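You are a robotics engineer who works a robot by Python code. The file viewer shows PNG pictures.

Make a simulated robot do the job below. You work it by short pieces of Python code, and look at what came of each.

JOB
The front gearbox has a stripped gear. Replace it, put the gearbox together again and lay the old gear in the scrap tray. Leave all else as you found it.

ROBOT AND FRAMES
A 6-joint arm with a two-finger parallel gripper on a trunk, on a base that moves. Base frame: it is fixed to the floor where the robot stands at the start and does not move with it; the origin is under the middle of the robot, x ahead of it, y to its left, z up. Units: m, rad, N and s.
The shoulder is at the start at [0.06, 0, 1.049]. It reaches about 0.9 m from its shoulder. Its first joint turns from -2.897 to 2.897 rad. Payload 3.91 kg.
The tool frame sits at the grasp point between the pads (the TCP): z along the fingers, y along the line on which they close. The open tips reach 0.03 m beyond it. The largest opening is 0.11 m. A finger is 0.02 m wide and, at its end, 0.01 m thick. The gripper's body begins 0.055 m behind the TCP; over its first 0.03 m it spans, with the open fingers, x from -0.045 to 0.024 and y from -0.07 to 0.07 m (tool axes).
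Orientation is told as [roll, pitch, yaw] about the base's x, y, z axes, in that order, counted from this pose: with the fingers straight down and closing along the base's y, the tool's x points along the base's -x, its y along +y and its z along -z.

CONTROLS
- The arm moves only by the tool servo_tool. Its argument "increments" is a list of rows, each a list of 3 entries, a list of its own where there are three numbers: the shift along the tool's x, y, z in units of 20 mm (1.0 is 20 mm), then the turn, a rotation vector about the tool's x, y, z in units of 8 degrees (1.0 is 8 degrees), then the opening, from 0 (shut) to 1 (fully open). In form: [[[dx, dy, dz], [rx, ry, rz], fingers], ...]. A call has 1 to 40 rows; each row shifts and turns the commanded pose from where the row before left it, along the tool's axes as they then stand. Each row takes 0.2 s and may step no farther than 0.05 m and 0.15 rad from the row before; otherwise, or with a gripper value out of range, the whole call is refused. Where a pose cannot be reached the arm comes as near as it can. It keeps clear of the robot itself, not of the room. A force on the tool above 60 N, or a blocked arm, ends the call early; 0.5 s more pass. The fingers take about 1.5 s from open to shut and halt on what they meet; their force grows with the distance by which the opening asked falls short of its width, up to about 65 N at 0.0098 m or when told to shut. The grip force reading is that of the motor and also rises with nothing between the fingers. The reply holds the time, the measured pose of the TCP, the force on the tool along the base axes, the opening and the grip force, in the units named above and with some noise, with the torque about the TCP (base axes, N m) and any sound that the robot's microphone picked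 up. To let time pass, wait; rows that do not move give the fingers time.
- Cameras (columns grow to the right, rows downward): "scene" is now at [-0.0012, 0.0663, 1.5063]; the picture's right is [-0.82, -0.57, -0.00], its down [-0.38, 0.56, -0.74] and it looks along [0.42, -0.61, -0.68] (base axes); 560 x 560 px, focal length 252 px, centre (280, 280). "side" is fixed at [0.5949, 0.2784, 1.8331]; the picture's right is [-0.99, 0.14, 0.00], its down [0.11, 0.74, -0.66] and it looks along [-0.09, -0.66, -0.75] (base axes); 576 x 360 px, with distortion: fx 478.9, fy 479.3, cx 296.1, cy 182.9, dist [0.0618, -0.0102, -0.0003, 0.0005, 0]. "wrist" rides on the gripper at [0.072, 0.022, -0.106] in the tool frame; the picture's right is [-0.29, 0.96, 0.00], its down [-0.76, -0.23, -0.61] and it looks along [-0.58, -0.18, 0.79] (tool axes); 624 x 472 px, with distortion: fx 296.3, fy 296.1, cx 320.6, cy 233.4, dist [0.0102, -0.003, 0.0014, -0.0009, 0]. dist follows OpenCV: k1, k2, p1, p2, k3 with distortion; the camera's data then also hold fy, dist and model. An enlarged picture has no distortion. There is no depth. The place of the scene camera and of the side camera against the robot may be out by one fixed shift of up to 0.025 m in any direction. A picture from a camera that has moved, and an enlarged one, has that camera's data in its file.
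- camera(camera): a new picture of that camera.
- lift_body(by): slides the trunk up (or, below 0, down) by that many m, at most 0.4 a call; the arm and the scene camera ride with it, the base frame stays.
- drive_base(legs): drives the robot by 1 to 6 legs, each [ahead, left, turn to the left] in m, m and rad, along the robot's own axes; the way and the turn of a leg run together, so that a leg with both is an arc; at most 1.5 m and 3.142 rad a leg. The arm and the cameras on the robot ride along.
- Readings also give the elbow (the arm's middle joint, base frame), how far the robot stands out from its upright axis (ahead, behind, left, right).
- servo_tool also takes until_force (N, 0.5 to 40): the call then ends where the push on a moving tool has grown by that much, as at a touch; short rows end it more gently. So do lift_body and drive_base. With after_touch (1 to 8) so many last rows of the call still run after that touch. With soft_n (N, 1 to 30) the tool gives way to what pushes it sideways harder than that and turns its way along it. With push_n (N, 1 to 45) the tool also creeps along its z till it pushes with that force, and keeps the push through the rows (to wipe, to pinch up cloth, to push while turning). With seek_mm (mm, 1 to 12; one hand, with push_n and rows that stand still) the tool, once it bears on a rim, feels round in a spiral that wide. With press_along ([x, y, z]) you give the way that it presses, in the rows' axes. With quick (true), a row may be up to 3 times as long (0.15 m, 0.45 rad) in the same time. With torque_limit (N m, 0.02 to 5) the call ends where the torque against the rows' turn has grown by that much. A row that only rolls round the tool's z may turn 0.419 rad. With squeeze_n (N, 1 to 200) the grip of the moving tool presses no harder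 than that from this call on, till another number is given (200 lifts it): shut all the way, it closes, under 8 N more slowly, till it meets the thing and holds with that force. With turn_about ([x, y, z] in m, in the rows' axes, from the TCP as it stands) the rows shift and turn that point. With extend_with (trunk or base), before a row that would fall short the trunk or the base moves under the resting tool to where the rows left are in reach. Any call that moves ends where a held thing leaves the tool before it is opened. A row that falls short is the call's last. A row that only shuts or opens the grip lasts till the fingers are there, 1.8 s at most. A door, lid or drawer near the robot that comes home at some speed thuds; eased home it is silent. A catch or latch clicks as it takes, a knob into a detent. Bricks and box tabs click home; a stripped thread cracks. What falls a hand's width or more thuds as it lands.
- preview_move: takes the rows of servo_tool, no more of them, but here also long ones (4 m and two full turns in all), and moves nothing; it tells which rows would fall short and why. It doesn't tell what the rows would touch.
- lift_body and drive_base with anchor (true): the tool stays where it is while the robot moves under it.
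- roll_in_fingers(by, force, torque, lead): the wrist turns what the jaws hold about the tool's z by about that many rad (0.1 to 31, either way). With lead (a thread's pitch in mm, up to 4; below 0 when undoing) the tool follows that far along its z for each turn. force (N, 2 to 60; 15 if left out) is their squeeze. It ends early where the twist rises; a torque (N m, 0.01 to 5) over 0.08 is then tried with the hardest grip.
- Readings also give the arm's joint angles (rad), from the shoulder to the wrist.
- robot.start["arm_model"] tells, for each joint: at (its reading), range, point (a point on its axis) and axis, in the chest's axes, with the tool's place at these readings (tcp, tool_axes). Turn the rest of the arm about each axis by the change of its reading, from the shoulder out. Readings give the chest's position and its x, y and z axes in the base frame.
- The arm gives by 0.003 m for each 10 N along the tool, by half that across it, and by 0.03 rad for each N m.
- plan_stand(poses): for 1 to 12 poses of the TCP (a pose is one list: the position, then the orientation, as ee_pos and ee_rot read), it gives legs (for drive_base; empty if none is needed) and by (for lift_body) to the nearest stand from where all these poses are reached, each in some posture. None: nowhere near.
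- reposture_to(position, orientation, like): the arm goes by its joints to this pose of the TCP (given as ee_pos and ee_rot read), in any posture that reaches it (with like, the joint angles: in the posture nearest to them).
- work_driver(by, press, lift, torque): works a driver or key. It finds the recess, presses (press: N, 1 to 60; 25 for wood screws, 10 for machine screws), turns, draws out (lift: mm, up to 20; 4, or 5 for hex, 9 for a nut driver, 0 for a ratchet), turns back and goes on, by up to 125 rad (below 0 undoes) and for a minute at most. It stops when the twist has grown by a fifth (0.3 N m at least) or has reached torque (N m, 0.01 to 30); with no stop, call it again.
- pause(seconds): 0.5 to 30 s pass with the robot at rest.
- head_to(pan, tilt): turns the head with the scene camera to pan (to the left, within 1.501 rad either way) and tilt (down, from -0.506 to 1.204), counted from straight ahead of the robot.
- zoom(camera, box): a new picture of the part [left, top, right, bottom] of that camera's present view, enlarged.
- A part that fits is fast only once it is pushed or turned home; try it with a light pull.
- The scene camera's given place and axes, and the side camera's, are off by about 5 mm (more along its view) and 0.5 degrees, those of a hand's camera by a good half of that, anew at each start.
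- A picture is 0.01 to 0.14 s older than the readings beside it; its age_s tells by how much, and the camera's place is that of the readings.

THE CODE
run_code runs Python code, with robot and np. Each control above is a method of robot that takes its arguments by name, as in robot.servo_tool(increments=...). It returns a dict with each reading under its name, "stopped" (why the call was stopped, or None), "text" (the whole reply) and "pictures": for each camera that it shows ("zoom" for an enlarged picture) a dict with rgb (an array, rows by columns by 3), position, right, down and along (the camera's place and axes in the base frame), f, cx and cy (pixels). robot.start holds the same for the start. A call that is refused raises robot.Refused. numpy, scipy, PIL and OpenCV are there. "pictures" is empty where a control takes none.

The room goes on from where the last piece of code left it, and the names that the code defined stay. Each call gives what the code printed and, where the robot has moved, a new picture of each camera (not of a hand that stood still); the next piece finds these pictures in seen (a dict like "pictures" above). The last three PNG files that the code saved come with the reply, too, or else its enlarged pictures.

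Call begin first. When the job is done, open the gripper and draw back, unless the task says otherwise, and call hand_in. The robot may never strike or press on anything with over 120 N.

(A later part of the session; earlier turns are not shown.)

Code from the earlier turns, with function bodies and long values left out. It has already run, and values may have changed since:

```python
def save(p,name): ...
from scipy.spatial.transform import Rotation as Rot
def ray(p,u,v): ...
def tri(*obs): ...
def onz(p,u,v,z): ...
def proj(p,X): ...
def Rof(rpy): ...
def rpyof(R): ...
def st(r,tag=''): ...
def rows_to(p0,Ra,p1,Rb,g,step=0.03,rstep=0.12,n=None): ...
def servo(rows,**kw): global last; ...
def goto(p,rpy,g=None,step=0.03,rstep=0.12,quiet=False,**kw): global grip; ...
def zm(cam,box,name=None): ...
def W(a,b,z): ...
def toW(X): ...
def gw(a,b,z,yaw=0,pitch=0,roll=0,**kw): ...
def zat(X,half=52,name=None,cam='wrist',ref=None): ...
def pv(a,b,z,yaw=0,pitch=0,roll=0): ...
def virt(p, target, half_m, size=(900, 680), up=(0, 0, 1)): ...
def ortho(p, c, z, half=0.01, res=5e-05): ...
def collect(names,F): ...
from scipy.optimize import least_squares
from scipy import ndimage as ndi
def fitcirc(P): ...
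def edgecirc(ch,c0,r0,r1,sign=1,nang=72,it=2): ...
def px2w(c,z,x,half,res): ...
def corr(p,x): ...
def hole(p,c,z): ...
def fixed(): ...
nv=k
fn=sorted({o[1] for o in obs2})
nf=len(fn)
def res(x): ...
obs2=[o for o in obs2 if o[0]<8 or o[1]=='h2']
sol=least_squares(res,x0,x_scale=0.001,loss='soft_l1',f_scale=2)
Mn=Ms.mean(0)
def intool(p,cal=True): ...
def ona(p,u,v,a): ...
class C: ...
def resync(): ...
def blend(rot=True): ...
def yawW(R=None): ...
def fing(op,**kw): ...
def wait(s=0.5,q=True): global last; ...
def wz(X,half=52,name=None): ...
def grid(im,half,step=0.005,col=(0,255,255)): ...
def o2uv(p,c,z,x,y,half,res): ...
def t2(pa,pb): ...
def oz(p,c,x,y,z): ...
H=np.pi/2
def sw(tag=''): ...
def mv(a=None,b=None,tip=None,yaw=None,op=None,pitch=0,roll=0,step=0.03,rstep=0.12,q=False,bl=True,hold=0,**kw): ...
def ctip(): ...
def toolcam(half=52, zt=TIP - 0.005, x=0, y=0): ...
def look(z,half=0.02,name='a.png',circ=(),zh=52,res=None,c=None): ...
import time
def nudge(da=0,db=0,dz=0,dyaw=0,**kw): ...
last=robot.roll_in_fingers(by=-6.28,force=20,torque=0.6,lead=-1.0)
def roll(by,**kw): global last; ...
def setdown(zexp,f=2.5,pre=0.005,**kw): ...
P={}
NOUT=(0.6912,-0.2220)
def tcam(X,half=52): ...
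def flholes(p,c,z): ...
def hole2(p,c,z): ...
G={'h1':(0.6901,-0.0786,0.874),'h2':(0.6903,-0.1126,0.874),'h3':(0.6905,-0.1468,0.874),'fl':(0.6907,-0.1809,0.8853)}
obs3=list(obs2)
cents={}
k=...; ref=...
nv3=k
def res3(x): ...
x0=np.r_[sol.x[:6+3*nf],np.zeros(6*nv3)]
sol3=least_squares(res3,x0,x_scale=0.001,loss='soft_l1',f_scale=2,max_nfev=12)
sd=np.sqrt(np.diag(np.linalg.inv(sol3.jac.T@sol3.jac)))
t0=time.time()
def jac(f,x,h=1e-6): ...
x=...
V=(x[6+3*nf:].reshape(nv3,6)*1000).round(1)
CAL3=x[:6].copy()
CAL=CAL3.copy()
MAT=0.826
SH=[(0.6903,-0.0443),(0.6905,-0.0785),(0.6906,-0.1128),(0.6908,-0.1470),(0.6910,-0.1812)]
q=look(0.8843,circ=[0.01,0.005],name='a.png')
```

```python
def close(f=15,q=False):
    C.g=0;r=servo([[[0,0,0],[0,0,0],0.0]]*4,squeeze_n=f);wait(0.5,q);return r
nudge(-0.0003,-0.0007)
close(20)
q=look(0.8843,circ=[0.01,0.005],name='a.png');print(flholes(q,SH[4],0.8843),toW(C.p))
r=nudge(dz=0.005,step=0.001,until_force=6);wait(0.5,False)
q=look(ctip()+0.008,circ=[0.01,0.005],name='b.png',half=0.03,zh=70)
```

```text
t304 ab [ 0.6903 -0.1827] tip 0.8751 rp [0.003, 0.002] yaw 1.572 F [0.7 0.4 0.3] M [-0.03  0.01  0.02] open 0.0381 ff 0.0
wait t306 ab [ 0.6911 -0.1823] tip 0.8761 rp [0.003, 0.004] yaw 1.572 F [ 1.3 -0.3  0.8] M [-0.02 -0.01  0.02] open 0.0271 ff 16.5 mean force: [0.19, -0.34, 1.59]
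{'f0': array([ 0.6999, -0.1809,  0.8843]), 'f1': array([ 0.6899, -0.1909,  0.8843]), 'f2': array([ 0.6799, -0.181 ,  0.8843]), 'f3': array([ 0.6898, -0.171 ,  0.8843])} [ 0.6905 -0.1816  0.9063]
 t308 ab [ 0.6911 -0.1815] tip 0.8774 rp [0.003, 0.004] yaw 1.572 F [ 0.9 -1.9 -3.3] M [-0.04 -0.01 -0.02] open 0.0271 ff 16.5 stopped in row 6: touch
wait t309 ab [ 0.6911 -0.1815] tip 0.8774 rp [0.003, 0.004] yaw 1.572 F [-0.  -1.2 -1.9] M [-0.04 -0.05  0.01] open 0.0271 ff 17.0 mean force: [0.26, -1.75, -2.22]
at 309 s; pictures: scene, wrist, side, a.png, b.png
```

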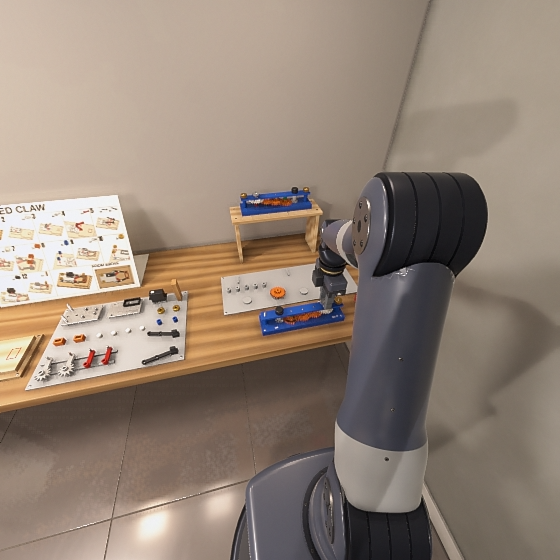

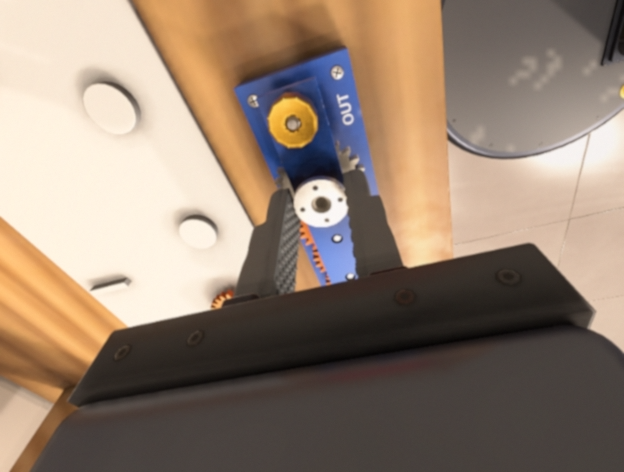

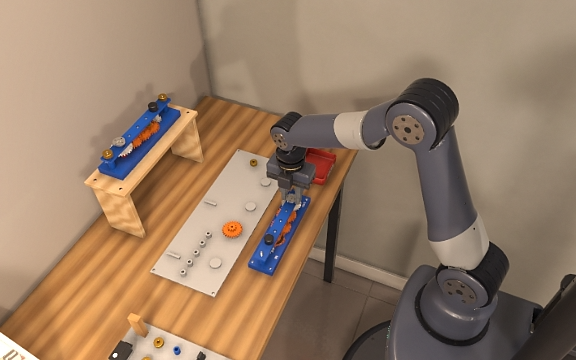

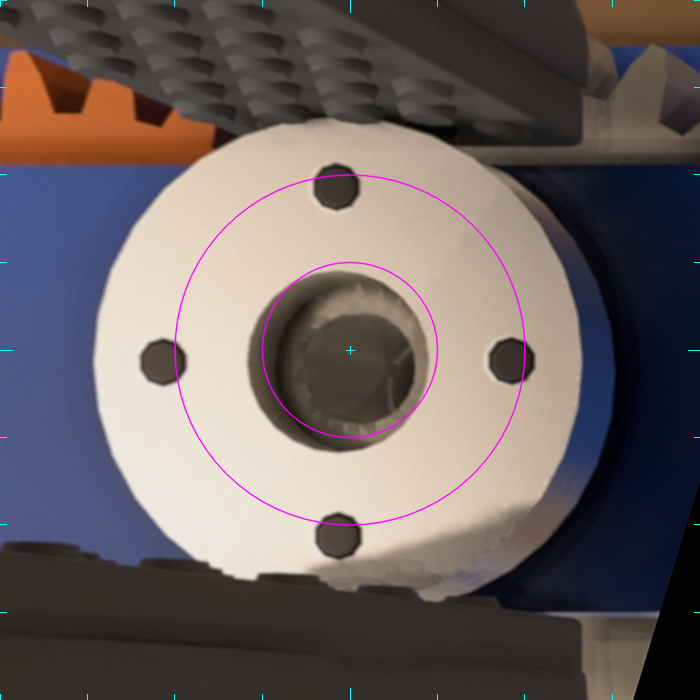

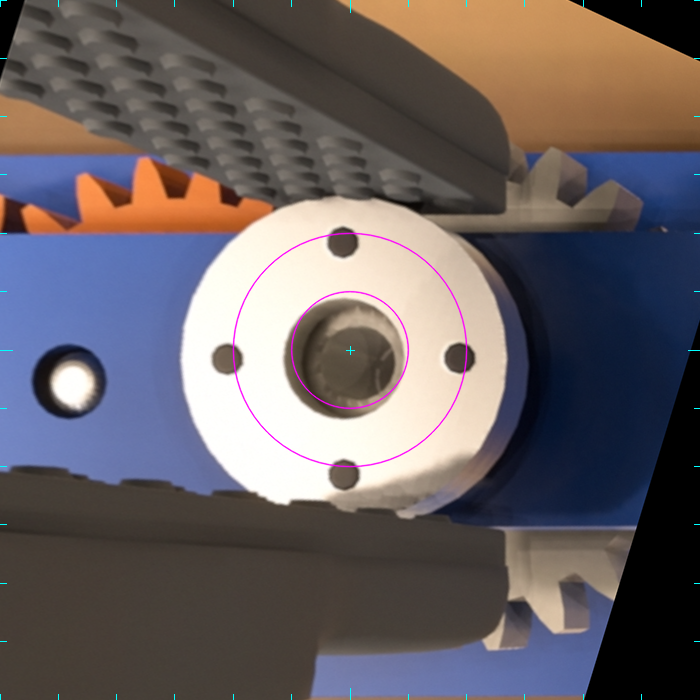

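```python
nudge(dz=-0.001);fing(0.04)
mv(tip=0.895)
mv(0.7137,-0.125,0.88,op=0.1);wait()
q=tcam((*SH[4],0.8843));save(grid(ortho(q,SH[4],0.8843,0.012,0.012/400),0.012),'a.png')
mv(tip=0.9)
mv(0.7137,0.012,0.9);mv(tip=0.885);wait()
q=tcam((*SH[0],0.8843));save(grid(ortho(q,SH[0],0.8895,0.02,0.02/400),0.02),'b.png')
q=tcam((0.69,-0.003,0.88));save(grid(ortho(q,(0.69,-0.003),0.8729,0.02,0.02/400),0.02),'c.png')
```

```text
t309 ab [ 0.6897 -0.1832] tip 0.8769 rp [-0.006, -0.004] yaw 1.574 F [ 0.4 -0.5  1. ] M [-0.06 -0.01  0.  ] open 0.0271 ff 16.6
fing t310 ab [ 0.6908 -0.1813] tip 0.8776 rp [-0.006, -0.004] yaw 1.574 F [ 0.7 -0.2  0.4] M [0.01 0.01 0.02] open 0.04 ff 0.1 mean force: [0.22, -0.46, 0.06]
 t311 ab [ 0.6906 -0.1829] tip 0.8972 rp [-0.006, -0.004] yaw 1.574 F [0.1 0.4 0.6] M [-0.03  0.01 -0.03] open 0.04 ff 0.1
 t312 ab [ 0.7135 -0.1253] tip 0.8777 rp [-0.002, 0.0] yaw 1.574 F [-0.2  0.2 -1.3] M [-0.01  0.   -0.01] open 0.0998 ff 0.1
 t313 ab [ 0.7155 -0.1251] tip 0.9004 rp [-0.004, 0.0] yaw 1.574 F [ 0.6 -0.2 -1. ] M [ 0.01 -0.01 -0.02] open 0.0998 ff 0.1
 t314 ab [0.713 0.011] tip 0.9016 rp [-0.002, 0.0] yaw 1.574 F [ 0.4  0.7 -0.3] M [ 0.01 -0.01  0.03] open 0.0998 ff 0.1
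 t315 ab [0.7127 0.012 ] tip 0.8884 rp [-0.004, 0.0] yaw 1.574 F [0.3 0.7 0. ] M [-0.01 -0.03  0.02] open 0.0998 ff 0.1
at 315 s; pictures: scene, wrist, side, a.png, b.png, c.png
```

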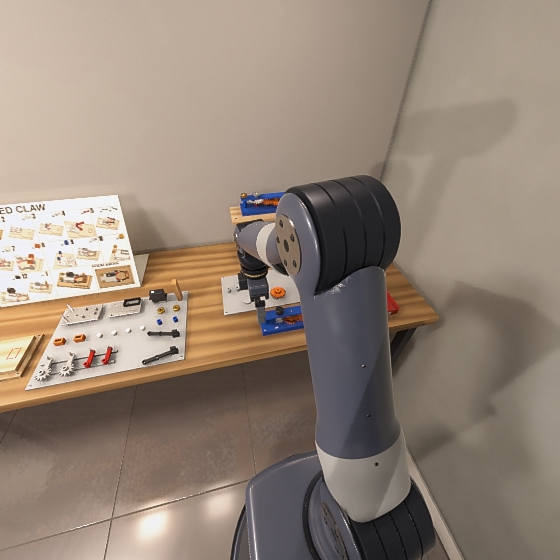

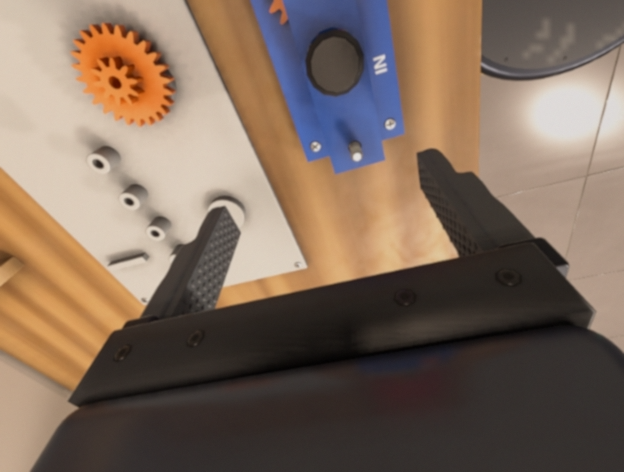

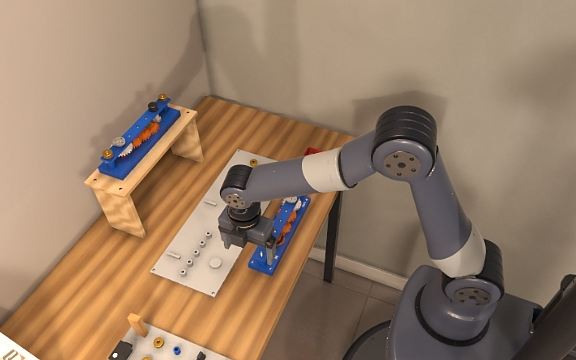

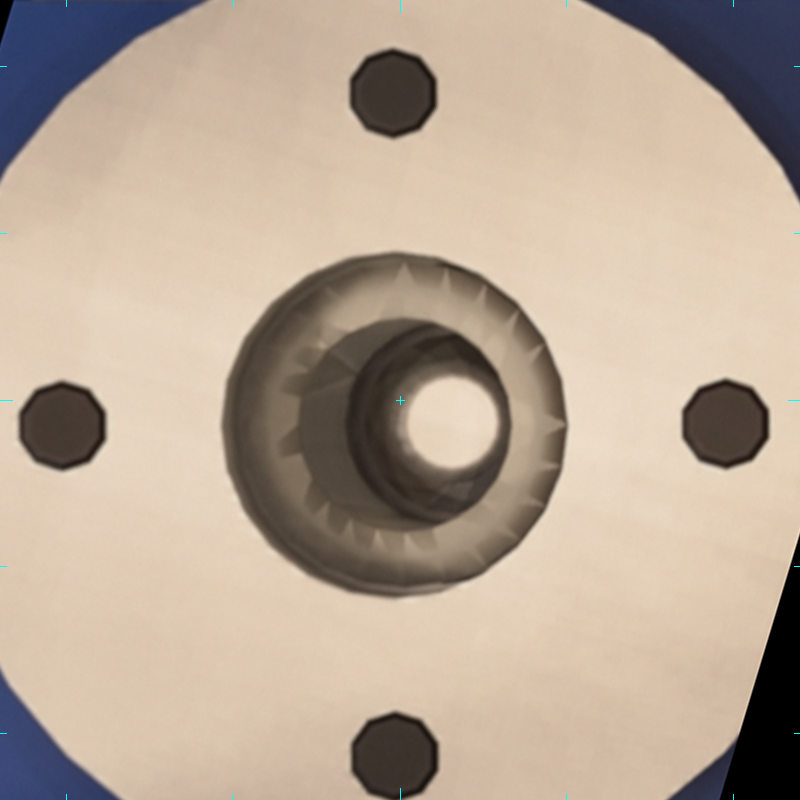

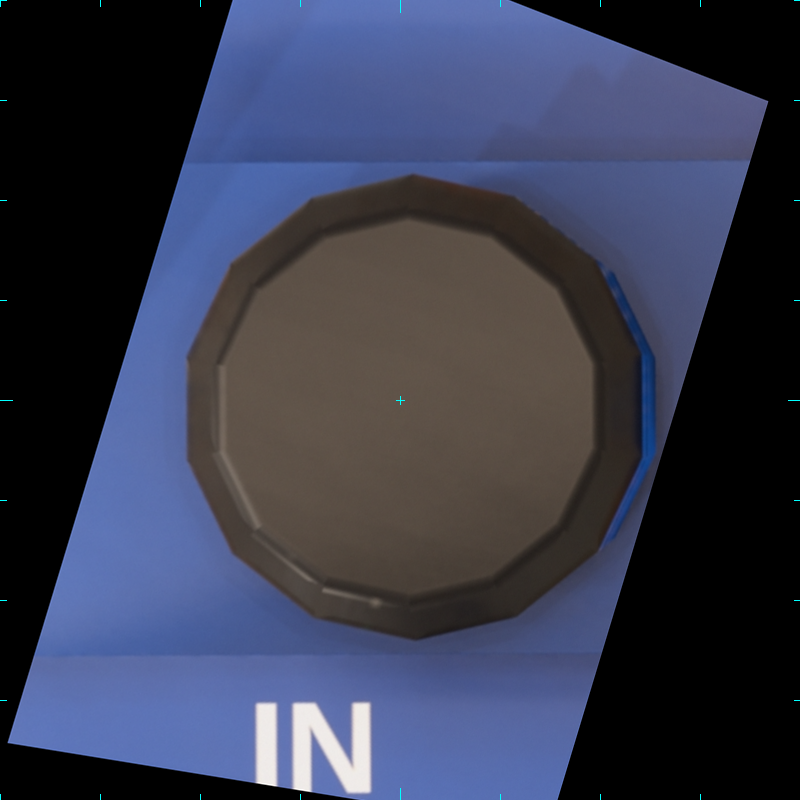

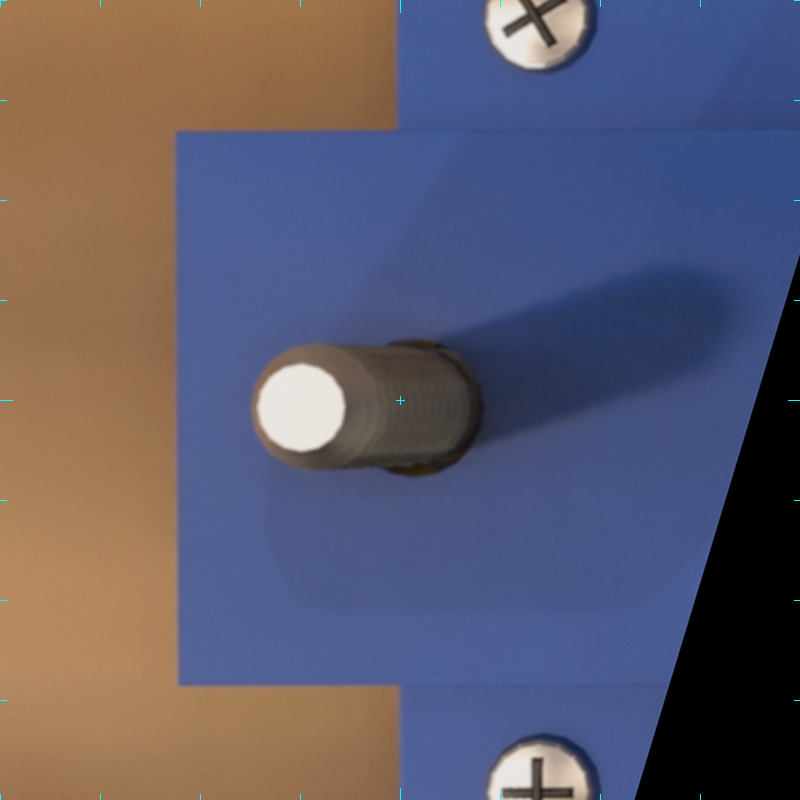

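```python
mv(tip=0.905)
mv(*SH[4],0.905,op=0.04);mv(tip=0.89);wait()
mv(tip=0.8765,step=0.004,until_force=4);wait()
def flc(q,c,z):
    D=flholes(q,c,z)
    pts=[(D[a]+D[b])/2 for a,b in (('f0','f2'),('f1','f3')) if a in D and b in D]
    return np.mean(pts,0)
q=look(0.8843,name=None);e=flc(q,SH[4],0.8843)[:2]-toW(C.p)[:2];print(e)
nudge(e[0]+0.0005,e[1])
close(40)
for k in range(8):
    r=nudge(dz=0.001,step=0.001,hold=2)
    if r['wrist_force'][2]<-15: break
q=look(ctip()+0.008,circ=[0.01,0.005],name='b.png',half=0.03,zh=70)
```

```text
t316 ab [0.7122 0.0127] tip 0.9038 rp [-0.004, 0.0] yaw 1.574 F [-0.1 -0.6  0.6] M [-0.   -0.01  0.01] open 0.0998 ff 0.1
 t318 ab [ 0.6904 -0.1806] tip 0.9036 rp [-0.006, -0.005] yaw 1.569 F [ 0.2 -0.2  0.2] M [-0.02 -0.03 -0.01] open 0.067 ff 0.0
 t319 ab [ 0.6907 -0.1801] tip 0.8892 rp [0.0, -0.001] yaw 1.571 F [0.  0.7 0.2] M [-0.01  0.   -0.03] open 0.0516 ff 0.3
 t321 ab [ 0.6902 -0.1807] tip 0.8763 rp [0.005, -0.001] yaw 1.570 F [-0.3 -0.2 -0.2] M [-0.02  0.01 -0.01] open 0.0398 ff 0.1
[ 0.0004 -0.0011]
 t322 ab [ 0.6923 -0.1816] tip 0.8764 rp [0.003, -0.001] yaw 1.570 F [ 0.5  0.1 -0.4] M [-0.01 -0.01  0.03] open 0.0398 ff 0.1
wait t324 ab [ 0.6902 -0.1828] tip 0.8770 rp [0.0, 0.0] yaw 1.571 F [0.8 0.8 1.9] M [ 0.02 -0.01  0.02] open 0.0271 ff 37.9 mean force: [0.73, 0.24, 1.71]
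 t325 ab [ 0.6907 -0.1827] tip 0.8772 rp [0.002, 0.002] yaw 1.571 F [-0.7  0.4  0.5] M [0.02 0.06 0.  ] open 0.0271 ff 37.3 mean force: [-0.38, 0.56, -0.9]
 t326 ab [ 0.6921 -0.1822] tip 0.8773 rp [0.004, 0.002] yaw 1.570 F [-1.2  1.8 -1.5] M [0.08 0.06 0.01] open 0.0271 ff 38.1 mean force: [-0.61, 2.14, -1.45]
 t327 ab [ 0.6922 -0.182 ] tip 0.8775 rp [0.004, 0.004] yaw 1.570 F [-2.5  0.9 -0.6] M [ 0.03  0.07 -0.01] open 0.0271 ff 37.9 mean force: [-1.61, 2.19, -1.22]
 t328 ab [ 0.6922 -0.1819] tip 0.8776 rp [0.006, 0.002] yaw 1.568 F [-3.1  0.3 -4.3] M [ 0.02  0.1  -0.01] open 0.0271 ff 38.1 mean force: [-2.37, 0.78, -3.62]
 t329 ab [ 0.692  -0.1818] tip 0.8777 rp [0.005, -0.001] yaw 1.569 F [-1.  -1.4 -8.4] M [ 0.02  0.05 -0.01] open 0.0271 ff 38.1 mean force: [-0.77, -0.31, -7.38]
 t330 ab [ 0.692  -0.1815] tip 0.8825 rp [0.002, 0.001] yaw 1.570 F [-0.3  0.4 -1.2] M [-0.01  0.   -0.02] open 0.0271 ff 38.0 mean force: [0.12, -0.28, -0.25] heard: pop
 t331 ab [ 0.6904 -0.1822] tip 0.8829 rp [0.004, 0.001] yaw 1.570 F [-0.7 -0.6 -0.2] M [ 0.03 -0.03  0.  ] open 0.0271 ff 38.6 mean force: [-0.16, 0.29, -0.4]
 t332 ab [ 0.6916 -0.1826] tip 0.8829 rp [0.004, 0.001] yaw 1.570 F [0.6 0.4 0.6] M [-0.01  0.03  0.01] open 0.0271 ff 37.6 mean force: [0.03, 0.19, 0.2]
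at 332 s; pictures: scene, wrist, side, b.png
```

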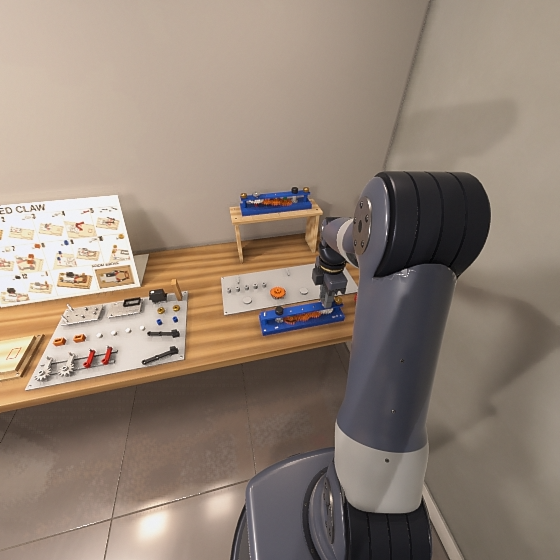

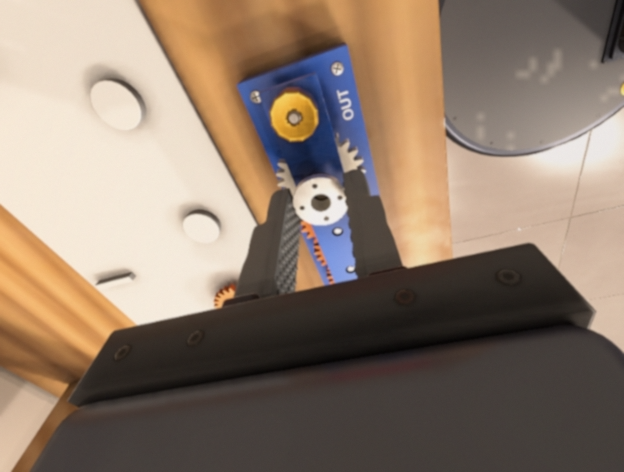

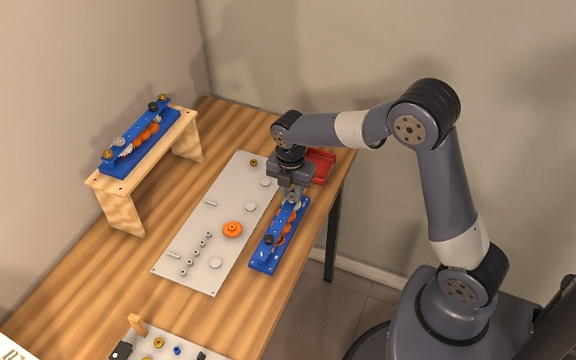

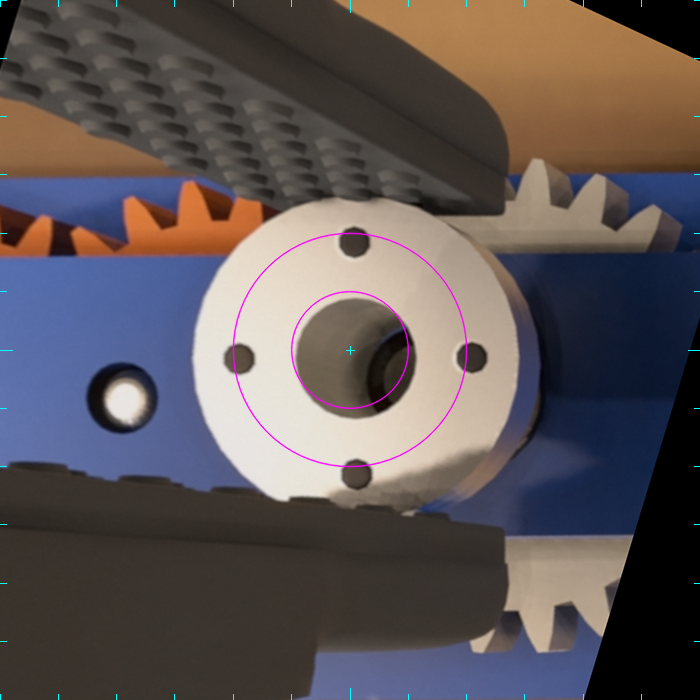

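```python
CAL[3:6]+=np.array([Mn[3:6],Mn[6:9],Mn[9:12]])@np.array([0,-0.00055,0])
r=mv(tip=0.893,step=0.002,until_force=6,squeeze_n=20);assert not r['stopped']
mv(tip=0.91)
mv(0.862,-0.215,0.91)
r=setdown(MAT+0.0035)
q=look(ctip()+0.008,circ=[0.01,0.005],name='a.png',half=0.03,zh=70)
```

```text
t333 ab [ 0.6922 -0.1831] tip 0.8917 rp [-0.001, -0.008] yaw 1.569 F [ 0.5 -0.3 -0.5] M [0.   0.04 0.03] open 0.0271 ff 20.4
 t334 ab [ 0.6916 -0.182 ] tip 0.9085 rp [-0.001, -0.008] yaw 1.569 F [ 0.5 -0.7 -0.1] M [ 0.02  0.   -0.03] open 0.0271 ff 21.0
 t335 ab [ 0.8605 -0.2162] tip 0.9095 rp [0.001, -0.008] yaw 1.569 F [-0.   0.4  0.1] M [-0.02 -0.01  0.02] open 0.0271 ff 21.0
 t340 ab [ 0.8622 -0.2152] tip 0.8302 rp [-0.001, -0.008] yaw 1.569 F [-1.   0.1  0. ] M [0.   0.   0.02] open 0.0271 ff 21.0 stopped in row 9: touch
at 340 s; pictures: scene, wrist, side, a.png
```

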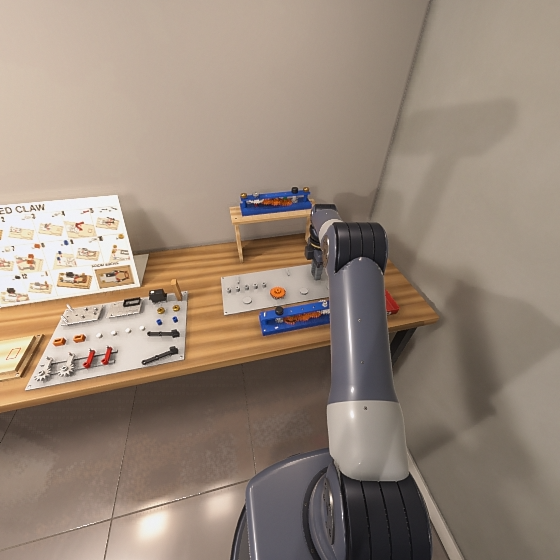

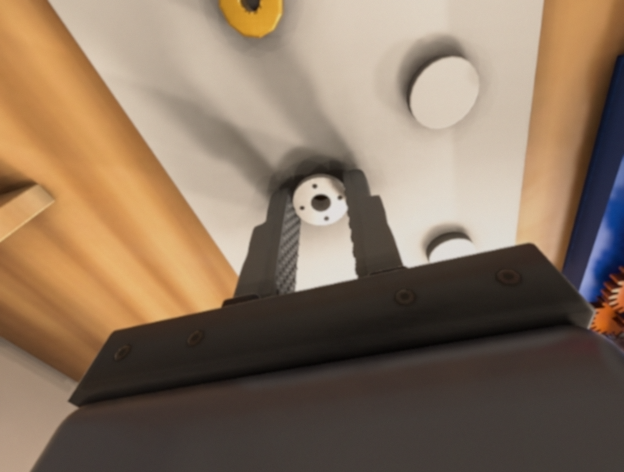

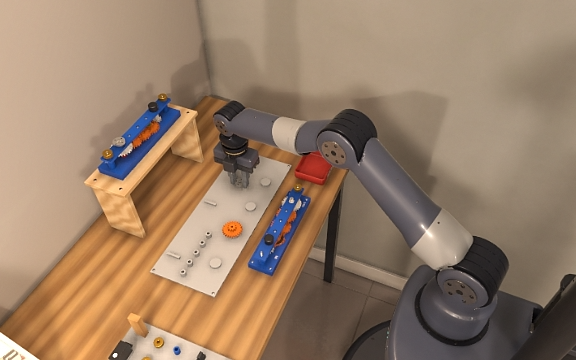

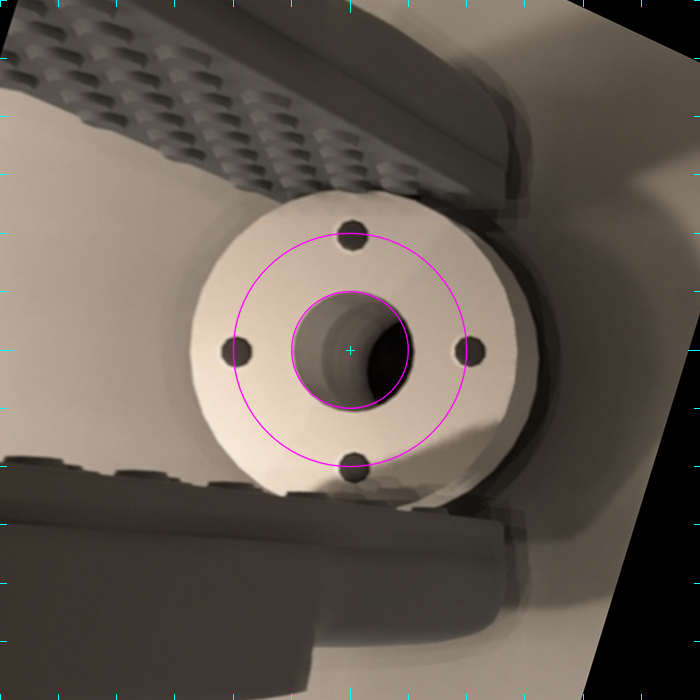

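```python
fing(0.04);P['flange']=toW(C.p)[:2]
mv(tip=0.86,step=0.015);mv(tip=0.91)
mv(*SH[0],0.91,H+0.224,op=0.036);mv(tip=0.895);wait()
mv(tip=0.8765,step=0.004,until_force=4);wait()
q=look(0.8895,circ=[0.0097],name='a.png');print(toW(C.p))
```

```text
fing t341 ab [ 0.8626 -0.216 ] tip 0.8297 rp [0.001, -0.008] yaw 1.569 F [-0.5  1.  -0.1] M [-0.01  0.01  0.05] open 0.04 ff 0.1 mean force: [0.24, -0.14, 0.01]
 t342 ab [ 0.8614 -0.2141] tip 0.8588 rp [-0.003, 0.003] yaw 1.569 F [ 0.9 -0.3  0.3] M [0.01 0.01 0.02] open 0.04 ff 0.1
 t342 ab [ 0.8635 -0.215 ] tip 0.9105 rp [-0.005, 0.003] yaw 1.569 F [-0.8 -1.   0. ] M [ 0.02 -0.03  0.  ] open 0.04 ff 0.1
 t345 ab [ 0.6887 -0.0446] tip 0.9084 rp [0.0, 0.01] yaw 1.795 F [-0.3 -0.4  0.2] M [-0.04 -0.01 -0.01] open 0.0365 ff 0.1
 t346 ab [ 0.691  -0.0457] tip 0.8942 rp [0.0, 0.008] yaw 1.795 F [-0.5  0.1 -0.3] M [-0.    0.02  0.01] open 0.0365 ff 0.1
 t348 ab [ 0.6903 -0.0451] tip 0.8741 rp [0.0, 0.01] yaw 1.795 F [-0.5  0.1 -0.3] M [0.02 0.03 0.03] open 0.0365 ff 0.1
[ 0.6902 -0.0447  0.9061]
at 348 s; pictures: scene, wrist, side, a.png
```

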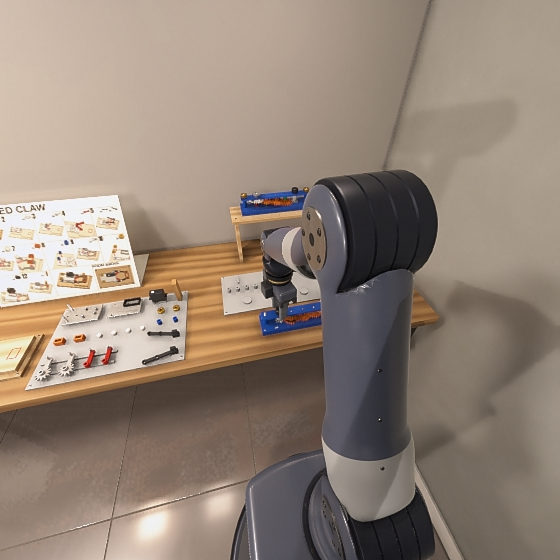

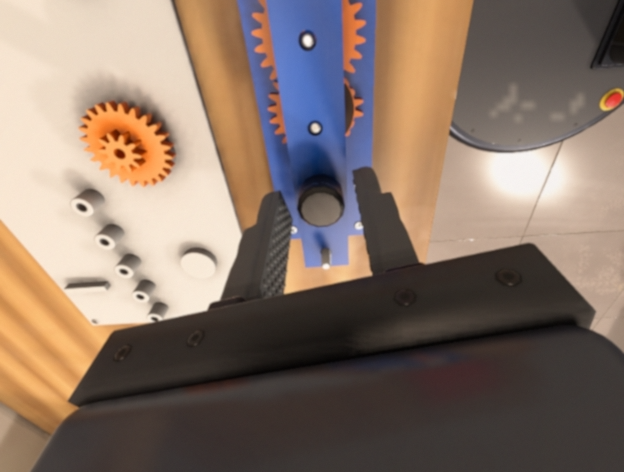

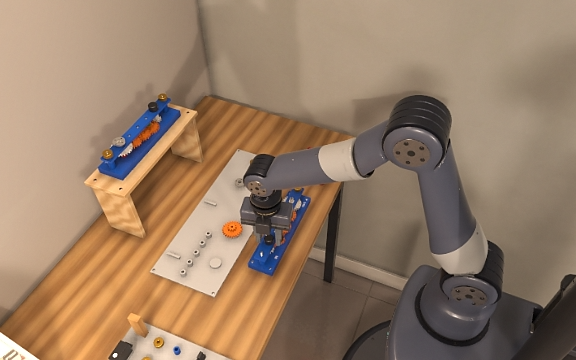

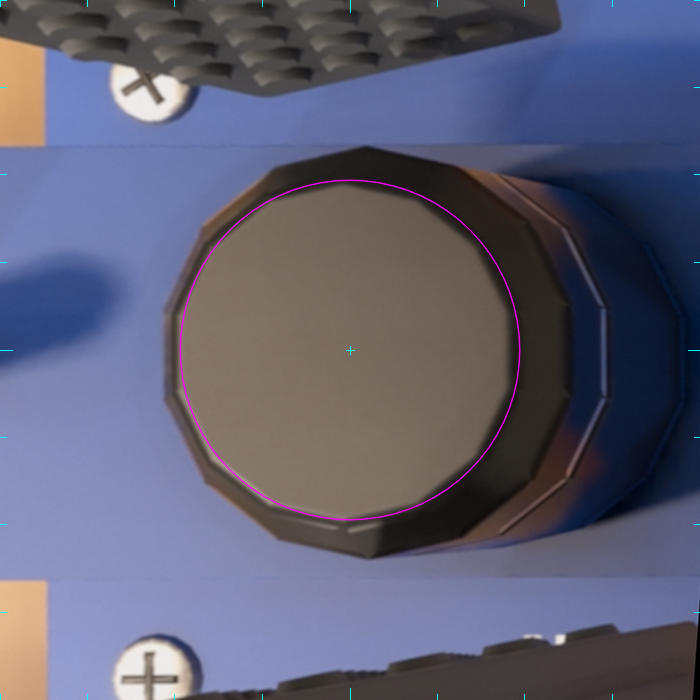

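```python
close(40)
for k in range(9):
    r=nudge(dz=0.001,step=0.001,hold=2)
    if r['wrist_force'][2]<-15 or 'pop' in r['text']: break
q=look(ctip()+0.0135,circ=[0.0097],name='a.png',half=0.03,zh=70)
s_=zat(W(0.69,-0.045,0.87),47,'b.png',cam='scene')
```

```text
wait t350 ab [ 0.6903 -0.0451] tip 0.8743 rp [0.0, 0.005] yaw 1.795 F [0.1 0.3 2.4] M [-0.01 -0.04 -0.04] open 0.0224 ff 37.3 mean force: [-0.28, -0.47, 1.51]
 t351 ab [ 0.69   -0.0453] tip 0.8756 rp [0.0, 0.004] yaw 1.795 F [-0.2 -0.   0.1] M [0.03 0.01 0.  ] open 0.0224 ff 37.4 mean force: [-0.04, 0.18, 0.21]
 t352 ab [ 0.6909 -0.0441] tip 0.8777 rp [0.001, 0.004] yaw 1.795 F [-0.3  0.5  0.5] M [-0.02  0.02  0.02] open 0.0224 ff 37.9 mean force: [-0.5, -0.12, 0.31]
 t353 ab [ 0.6894 -0.0447] tip 0.8783 rp [0.0, 0.004] yaw 1.795 F [ 0.5  0.4 -0.4] M [-0.   -0.01  0.02] open 0.0224 ff 37.5 mean force: [0.29, -0.03, 0.16]
 t354 ab [ 0.6892 -0.0448] tip 0.8786 rp [-0.002, 0.004] yaw 1.795 F [ 0.4  0.8 -0.1] M [ 0.05 -0.07 -0.01] open 0.0224 ff 37.6 mean force: [0.75, 0.02, -0.51]
 t355 ab [ 0.6892 -0.0451] tip 0.8801 rp [-0.002, 0.004] yaw 1.795 F [ 1.1  0.2 -1.2] M [ 0.07 -0.09  0.01] open 0.0224 ff 37.1 mean force: [1.52, 0.37, -0.73]
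 t356 ab [ 0.6891 -0.0443] tip 0.8806 rp [0.0, 0.004] yaw 1.795 F [ 1.4 -0.6  0.7] M [ 0.06 -0.   -0.02] open 0.0224 ff 37.2 mean force: [0.26, -0.01, -0.12]
 t357 ab [ 0.6901 -0.0438] tip 0.8821 rp [0.0, 0.005] yaw 1.795 F [ 0.8  0.1 -0.6] M [-0.03 -0.02  0.  ] open 0.0224 ff 37.2 mean force: [0.25, -0.1, -0.19]
 t358 ab [ 0.6902 -0.0449] tip 0.8820 rp [0.0, 0.004] yaw 1.795 F [ 0.6 -0.4  0. ] M [ 0.02 -0.03  0.01] open 0.0224 ff 37.3 mean force: [-0.17, 0.52, -0.36]
 t359 ab [ 0.6899 -0.0441] tip 0.8835 rp [-0.002, 0.004] yaw 1.795 F [0.4 0.3 0.3] M [0.   0.   0.01] open 0.0224 ff 37.8 mean force: [0.97, 0.7, -0.51]
at 359 s; pictures: scene, wrist, side, a.png, b.png
```

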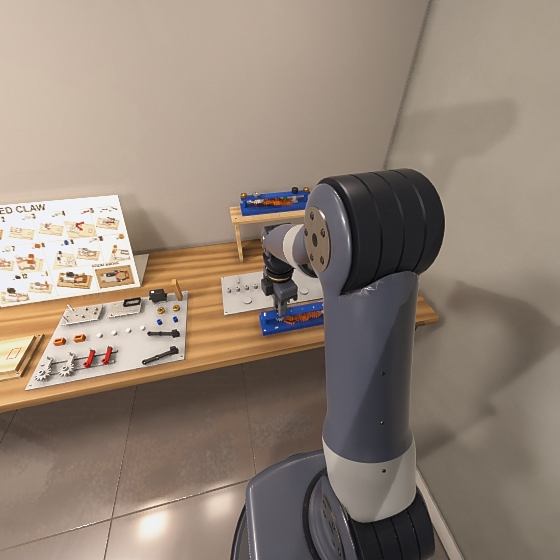

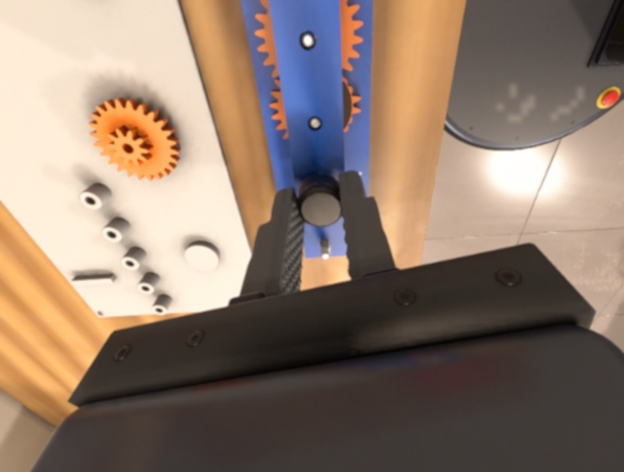

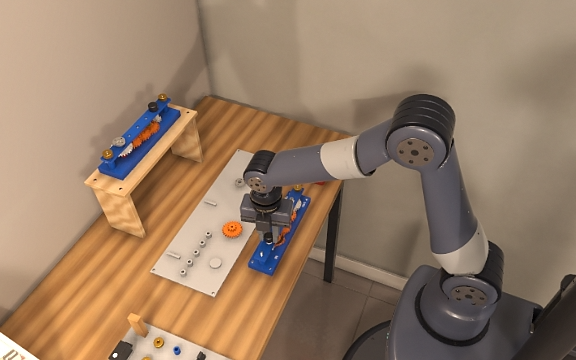

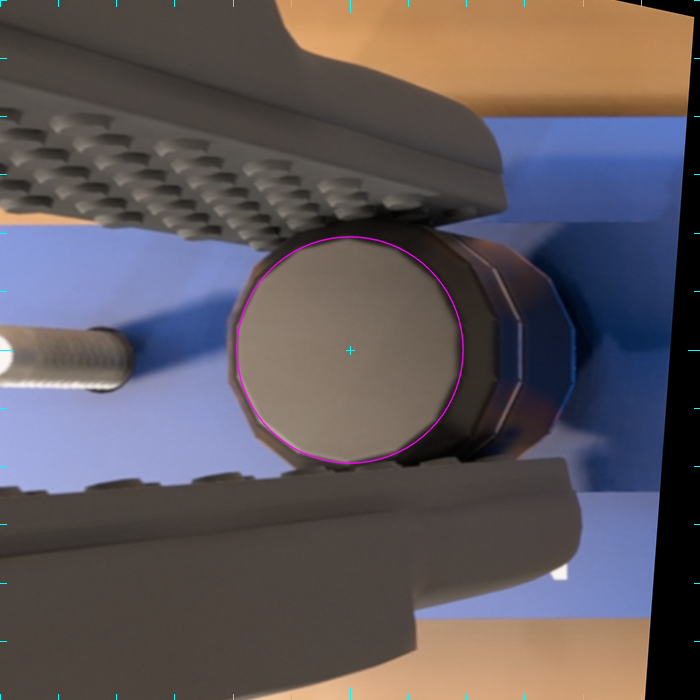

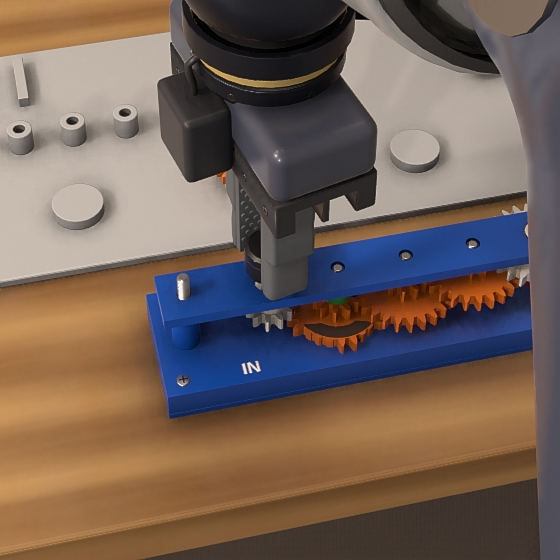

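```python
s_=zat(W(0.69,-0.045,0.86),25,'a.png',cam='scene')
s2=zat(W(0.69,-0.045,0.86),30,'b.png',cam='side')
```

```text
at 359 s; pictures: a.png, b.png
```

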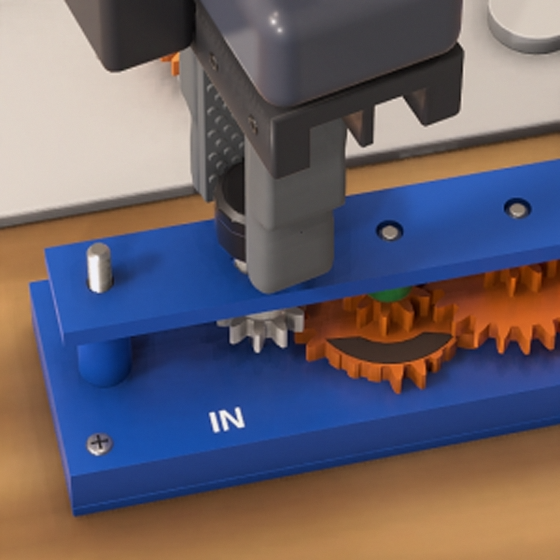

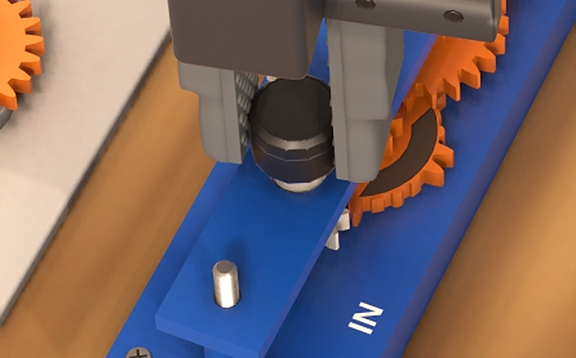

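```python
r=nudge(dz=0.016,step=0.001,until_force=3);wait(0.5,False)
s2=zat(W(0.69,-0.03,0.87),30,'b.png',cam='side')
s_=zat(W(0.69,-0.045,0.87),30,'a.png',cam='scene')
```

```text
t362 ab [ 0.6894 -0.0457] tip 0.8971 rp [-0.004, 0.001] yaw 1.794 F [2.  1.5 1.6] M [ 0.09 -0.1   0.  ] open 0.0224 ff 37.4 stopped in row 16: touch
wait t363 ab [ 0.6894 -0.0457] tip 0.8972 rp [-0.004, 0.003] yaw 1.794 F [ 1.2  0.9 -1.5] M [ 0.05 -0.08 -0.01] open 0.0224 ff 37.5 mean force: [1.77, -0.02, -1.27]
at 363 s; pictures: scene, wrist, side, b.png, a.png
```

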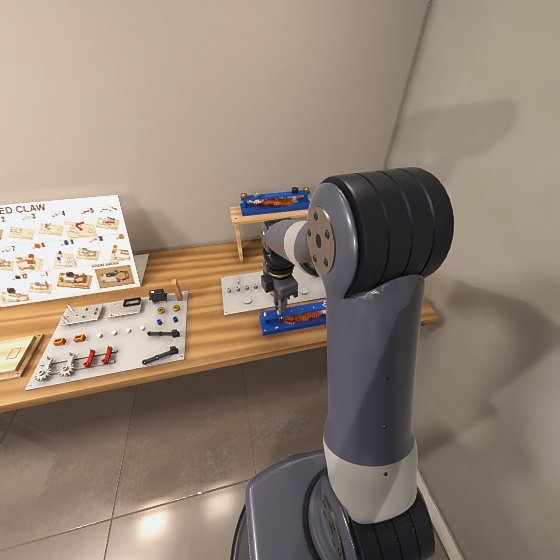

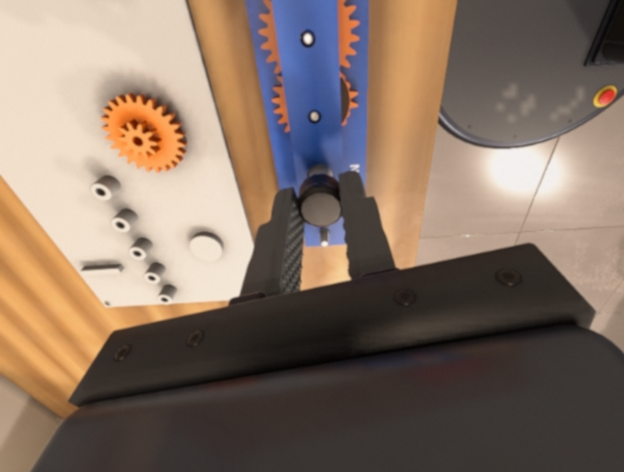

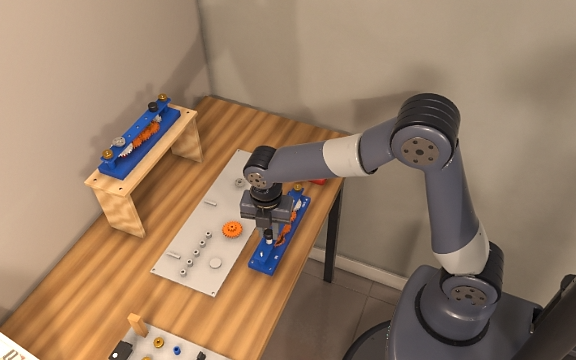

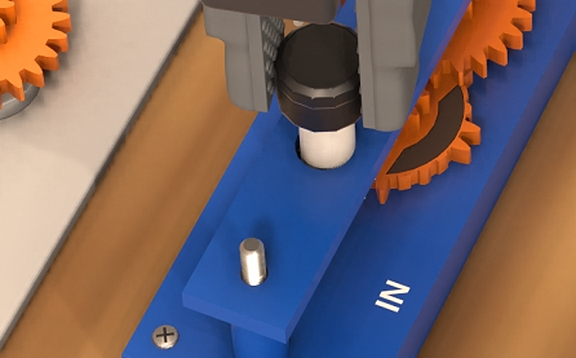

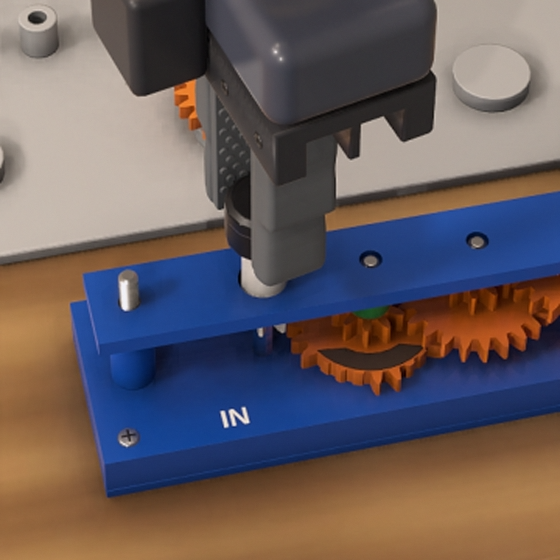

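```python
nudge(0.0004,0)
z0_=last['ee_pos'][2]
for k in range(8):
    r=nudge(dz=0.001,step=0.001,hold=2)
    if r['wrist_force'][2]<-14 or 'pop' in r['text'] or r['ee_pos'][2]-z0_>0.0028: break
s2=zat(W(0.69,-0.03,0.87),30,'b.png',cam='side')
s_=zat(W(0.69,-0.045,0.87),30,'a.png',cam='scene')
```

```text
t363 ab [ 0.6895 -0.0456] tip 0.8973 rp [-0.004, 0.003] yaw 1.794 F [ 1.6  1.6 -1.5] M [ 0.07 -0.09  0.01] open 0.0224 ff 37.5
 t364 ab [ 0.6895 -0.045 ] tip 0.8974 rp [0.0, 0.005] yaw 1.795 F [ 1.1 -0.1 -0.6] M [-0.02 -0.02  0.02] open 0.0224 ff 37.3 mean force: [0.96, -0.57, -1.05]
 t365 ab [ 0.6896 -0.0443] tip 0.8975 rp [0.001, 0.004] yaw 1.795 F [-0.2  0.6 -2.1] M [ 0.03 -0.02 -0.02] open 0.0224 ff 37.6 mean force: [0.03, 1.14, -2.33]
 t366 ab [ 0.6903 -0.0453] tip 0.8973 rp [0.0, 0.003] yaw 1.794 F [ 0.3  1.2 -3.5] M [ 0.06 -0.02  0.  ] open 0.0224 ff 37.8 mean force: [0.69, 0.19, -3.76]
 t367 ab [ 0.6902 -0.0452] tip 0.8995 rp [0.0, 0.005] yaw 1.794 F [ 1.1  0.7 -5. ] M [ 0.06 -0.04  0.01] open 0.0224 ff 37.7 mean force: [-0.57, -0.37, -5.09]
 t368 ab [ 0.6903 -0.0455] tip 0.8999 rp [0.002, 0.001] yaw 1.794 F [-1.6  0.8 -7.5] M [ 0.13  0.01 -0.01] open 0.0224 ff 37.5 mean force: [-0.06, 0.8, -6.36]
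 t369 ab [ 0.6899 -0.0449] tip 0.8998 rp [0.0, 0.003] yaw 1.794 F [ 0.6  2.  -6.7] M [ 0.1  -0.02  0.01] open 0.0224 ff 37.3 mean force: [0.59, 0.48, -6.49]
 t370 ab [ 0.6906 -0.0447] tip 0.9033 rp [0.0, 0.005] yaw 1.794 F [-0.4 -0.3 -0.1] M [0.01 0.02 0.03] open 0.0224 ff 37.3 mean force: [0.07, -0.06, 0.16] heard: pop
at 370 s; pictures: scene, wrist, side, b.png, a.png
```

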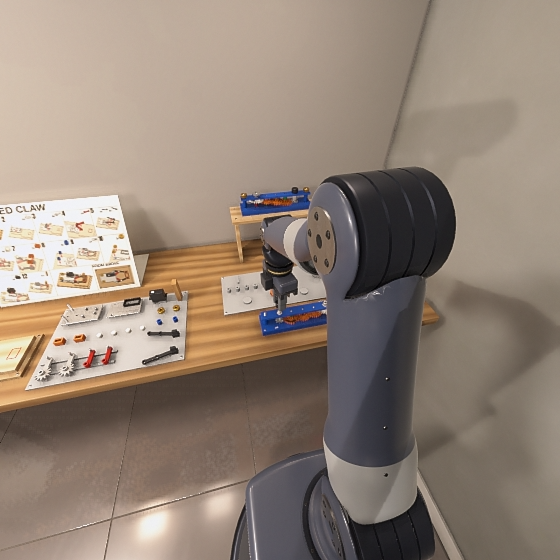

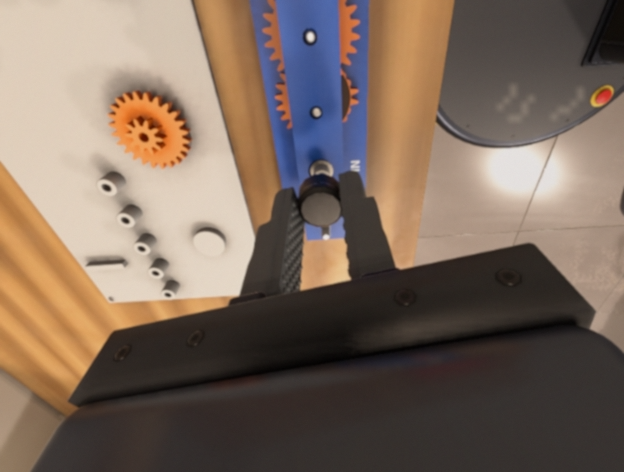

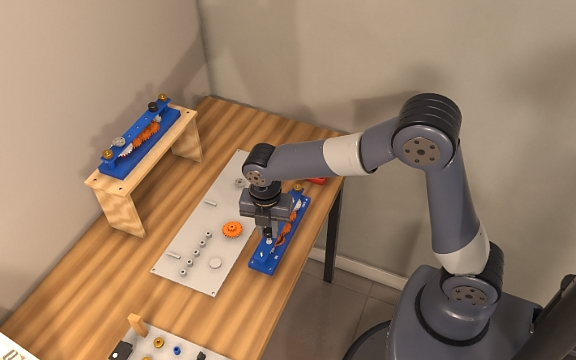

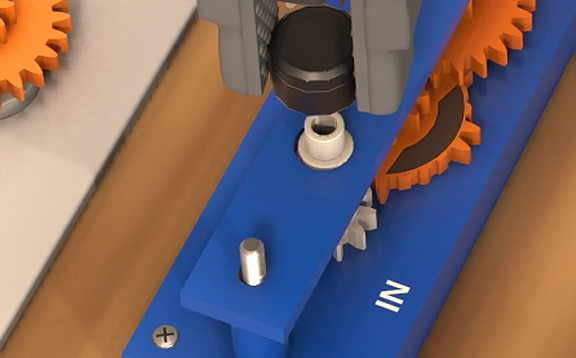

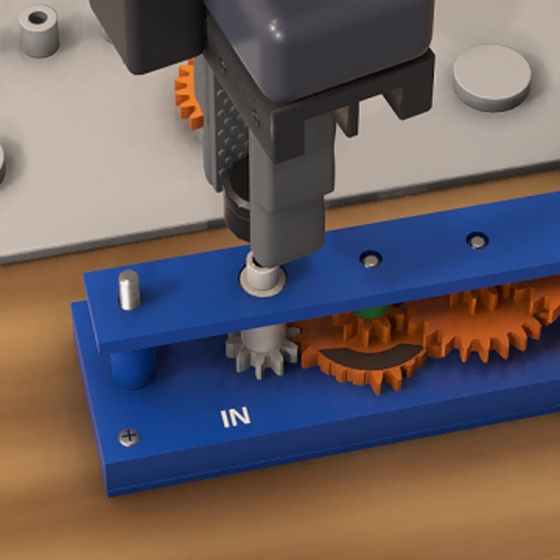

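```python
mv(tip=0.915,squeeze_n=20)
mv(0.860,-0.172,0.915,H)
r=setdown(MAT+0.002)
q=look(ctip()+0.0135,circ=[0.0097],name='a.png',half=0.03,zh=70)
if r['stopped']:
    fing(0.036);P['knob']=toW(C.p)[:2]
    mv(tip=0.86,step=0.015);mv(tip=0.91)
    mv(*NOUT,0.905,H-0.262,op=0.032);mv(tip=0.89);wait()
    mv(tip=0.8755,step=0.004,until_force=4);wait()
    q=look(0.8845,circ=[0.0107,0.003],name='b.png');print(toW(C.p))
```

```text
t371 ab [ 0.6893 -0.0446] tip 0.9136 rp [0.0, 0.005] yaw 1.796 F [-0.1  0.2 -0.1] M [0.01 0.03 0.01] open 0.0228 ff 20.7
 t373 ab [ 0.8606 -0.1715] tip 0.9152 rp [0.008, 0.002] yaw 1.573 F [ 0.4 -0.2  0.2] M [ 0.    0.01 -0.06] open 0.0228 ff 20.9
 t377 ab [ 0.8607 -0.1725] tip 0.8276 rp [0.003, 0.004] yaw 1.573 F [-0.8 -0.6  0.7] M [0.02 0.   0.04] open 0.0228 ff 20.9 stopped in row 8: touch
fing t378 ab [ 0.8606 -0.1722] tip 0.8278 rp [0.004, 0.004] yaw 1.573 F [0.9 0.7 0. ] M [-0.   -0.04  0.  ] open 0.0356 ff 0.1 mean force: [0.12, 0.07, 0.03]
 t379 ab [ 0.8605 -0.1702] tip 0.8603 rp [0.004, 0.004] yaw 1.573 F [0.2 0.3 0.9] M [ 0.04 -0.    0.  ] open 0.0356 ff 0.1
 t380 ab [ 0.861  -0.1705] tip 0.9106 rp [0.0, -0.004] yaw 1.574 F [ 0.1 -0.2  1. ] M [0.   0.01 0.01] open 0.0356 ff 0.0
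 t382 ab [ 0.6909 -0.2214] tip 0.9048 rp [-0.005, -0.003] yaw 1.311 F [-0.9  0.9 -1.4] M [-0.01  0.04  0.02] open 0.0321 ff 0.0
 t382 ab [ 0.6903 -0.2206] tip 0.8888 rp [-0.004, -0.003] yaw 1.311 F [-0.2 -0.2 -0.6] M [0.02 0.02 0.04] open 0.0321 ff 0.0
 t384 ab [ 0.6907 -0.2215] tip 0.8762 rp [-0.004, -0.003] yaw 1.311 F [-0.3  0.1 -0.1] M [ 0.02 -0.02  0.03] open 0.0321 ff 0.1
[ 0.6909 -0.2216  0.9056]
at 384 s; pictures: scene, wrist, side, a.png, b.png
```

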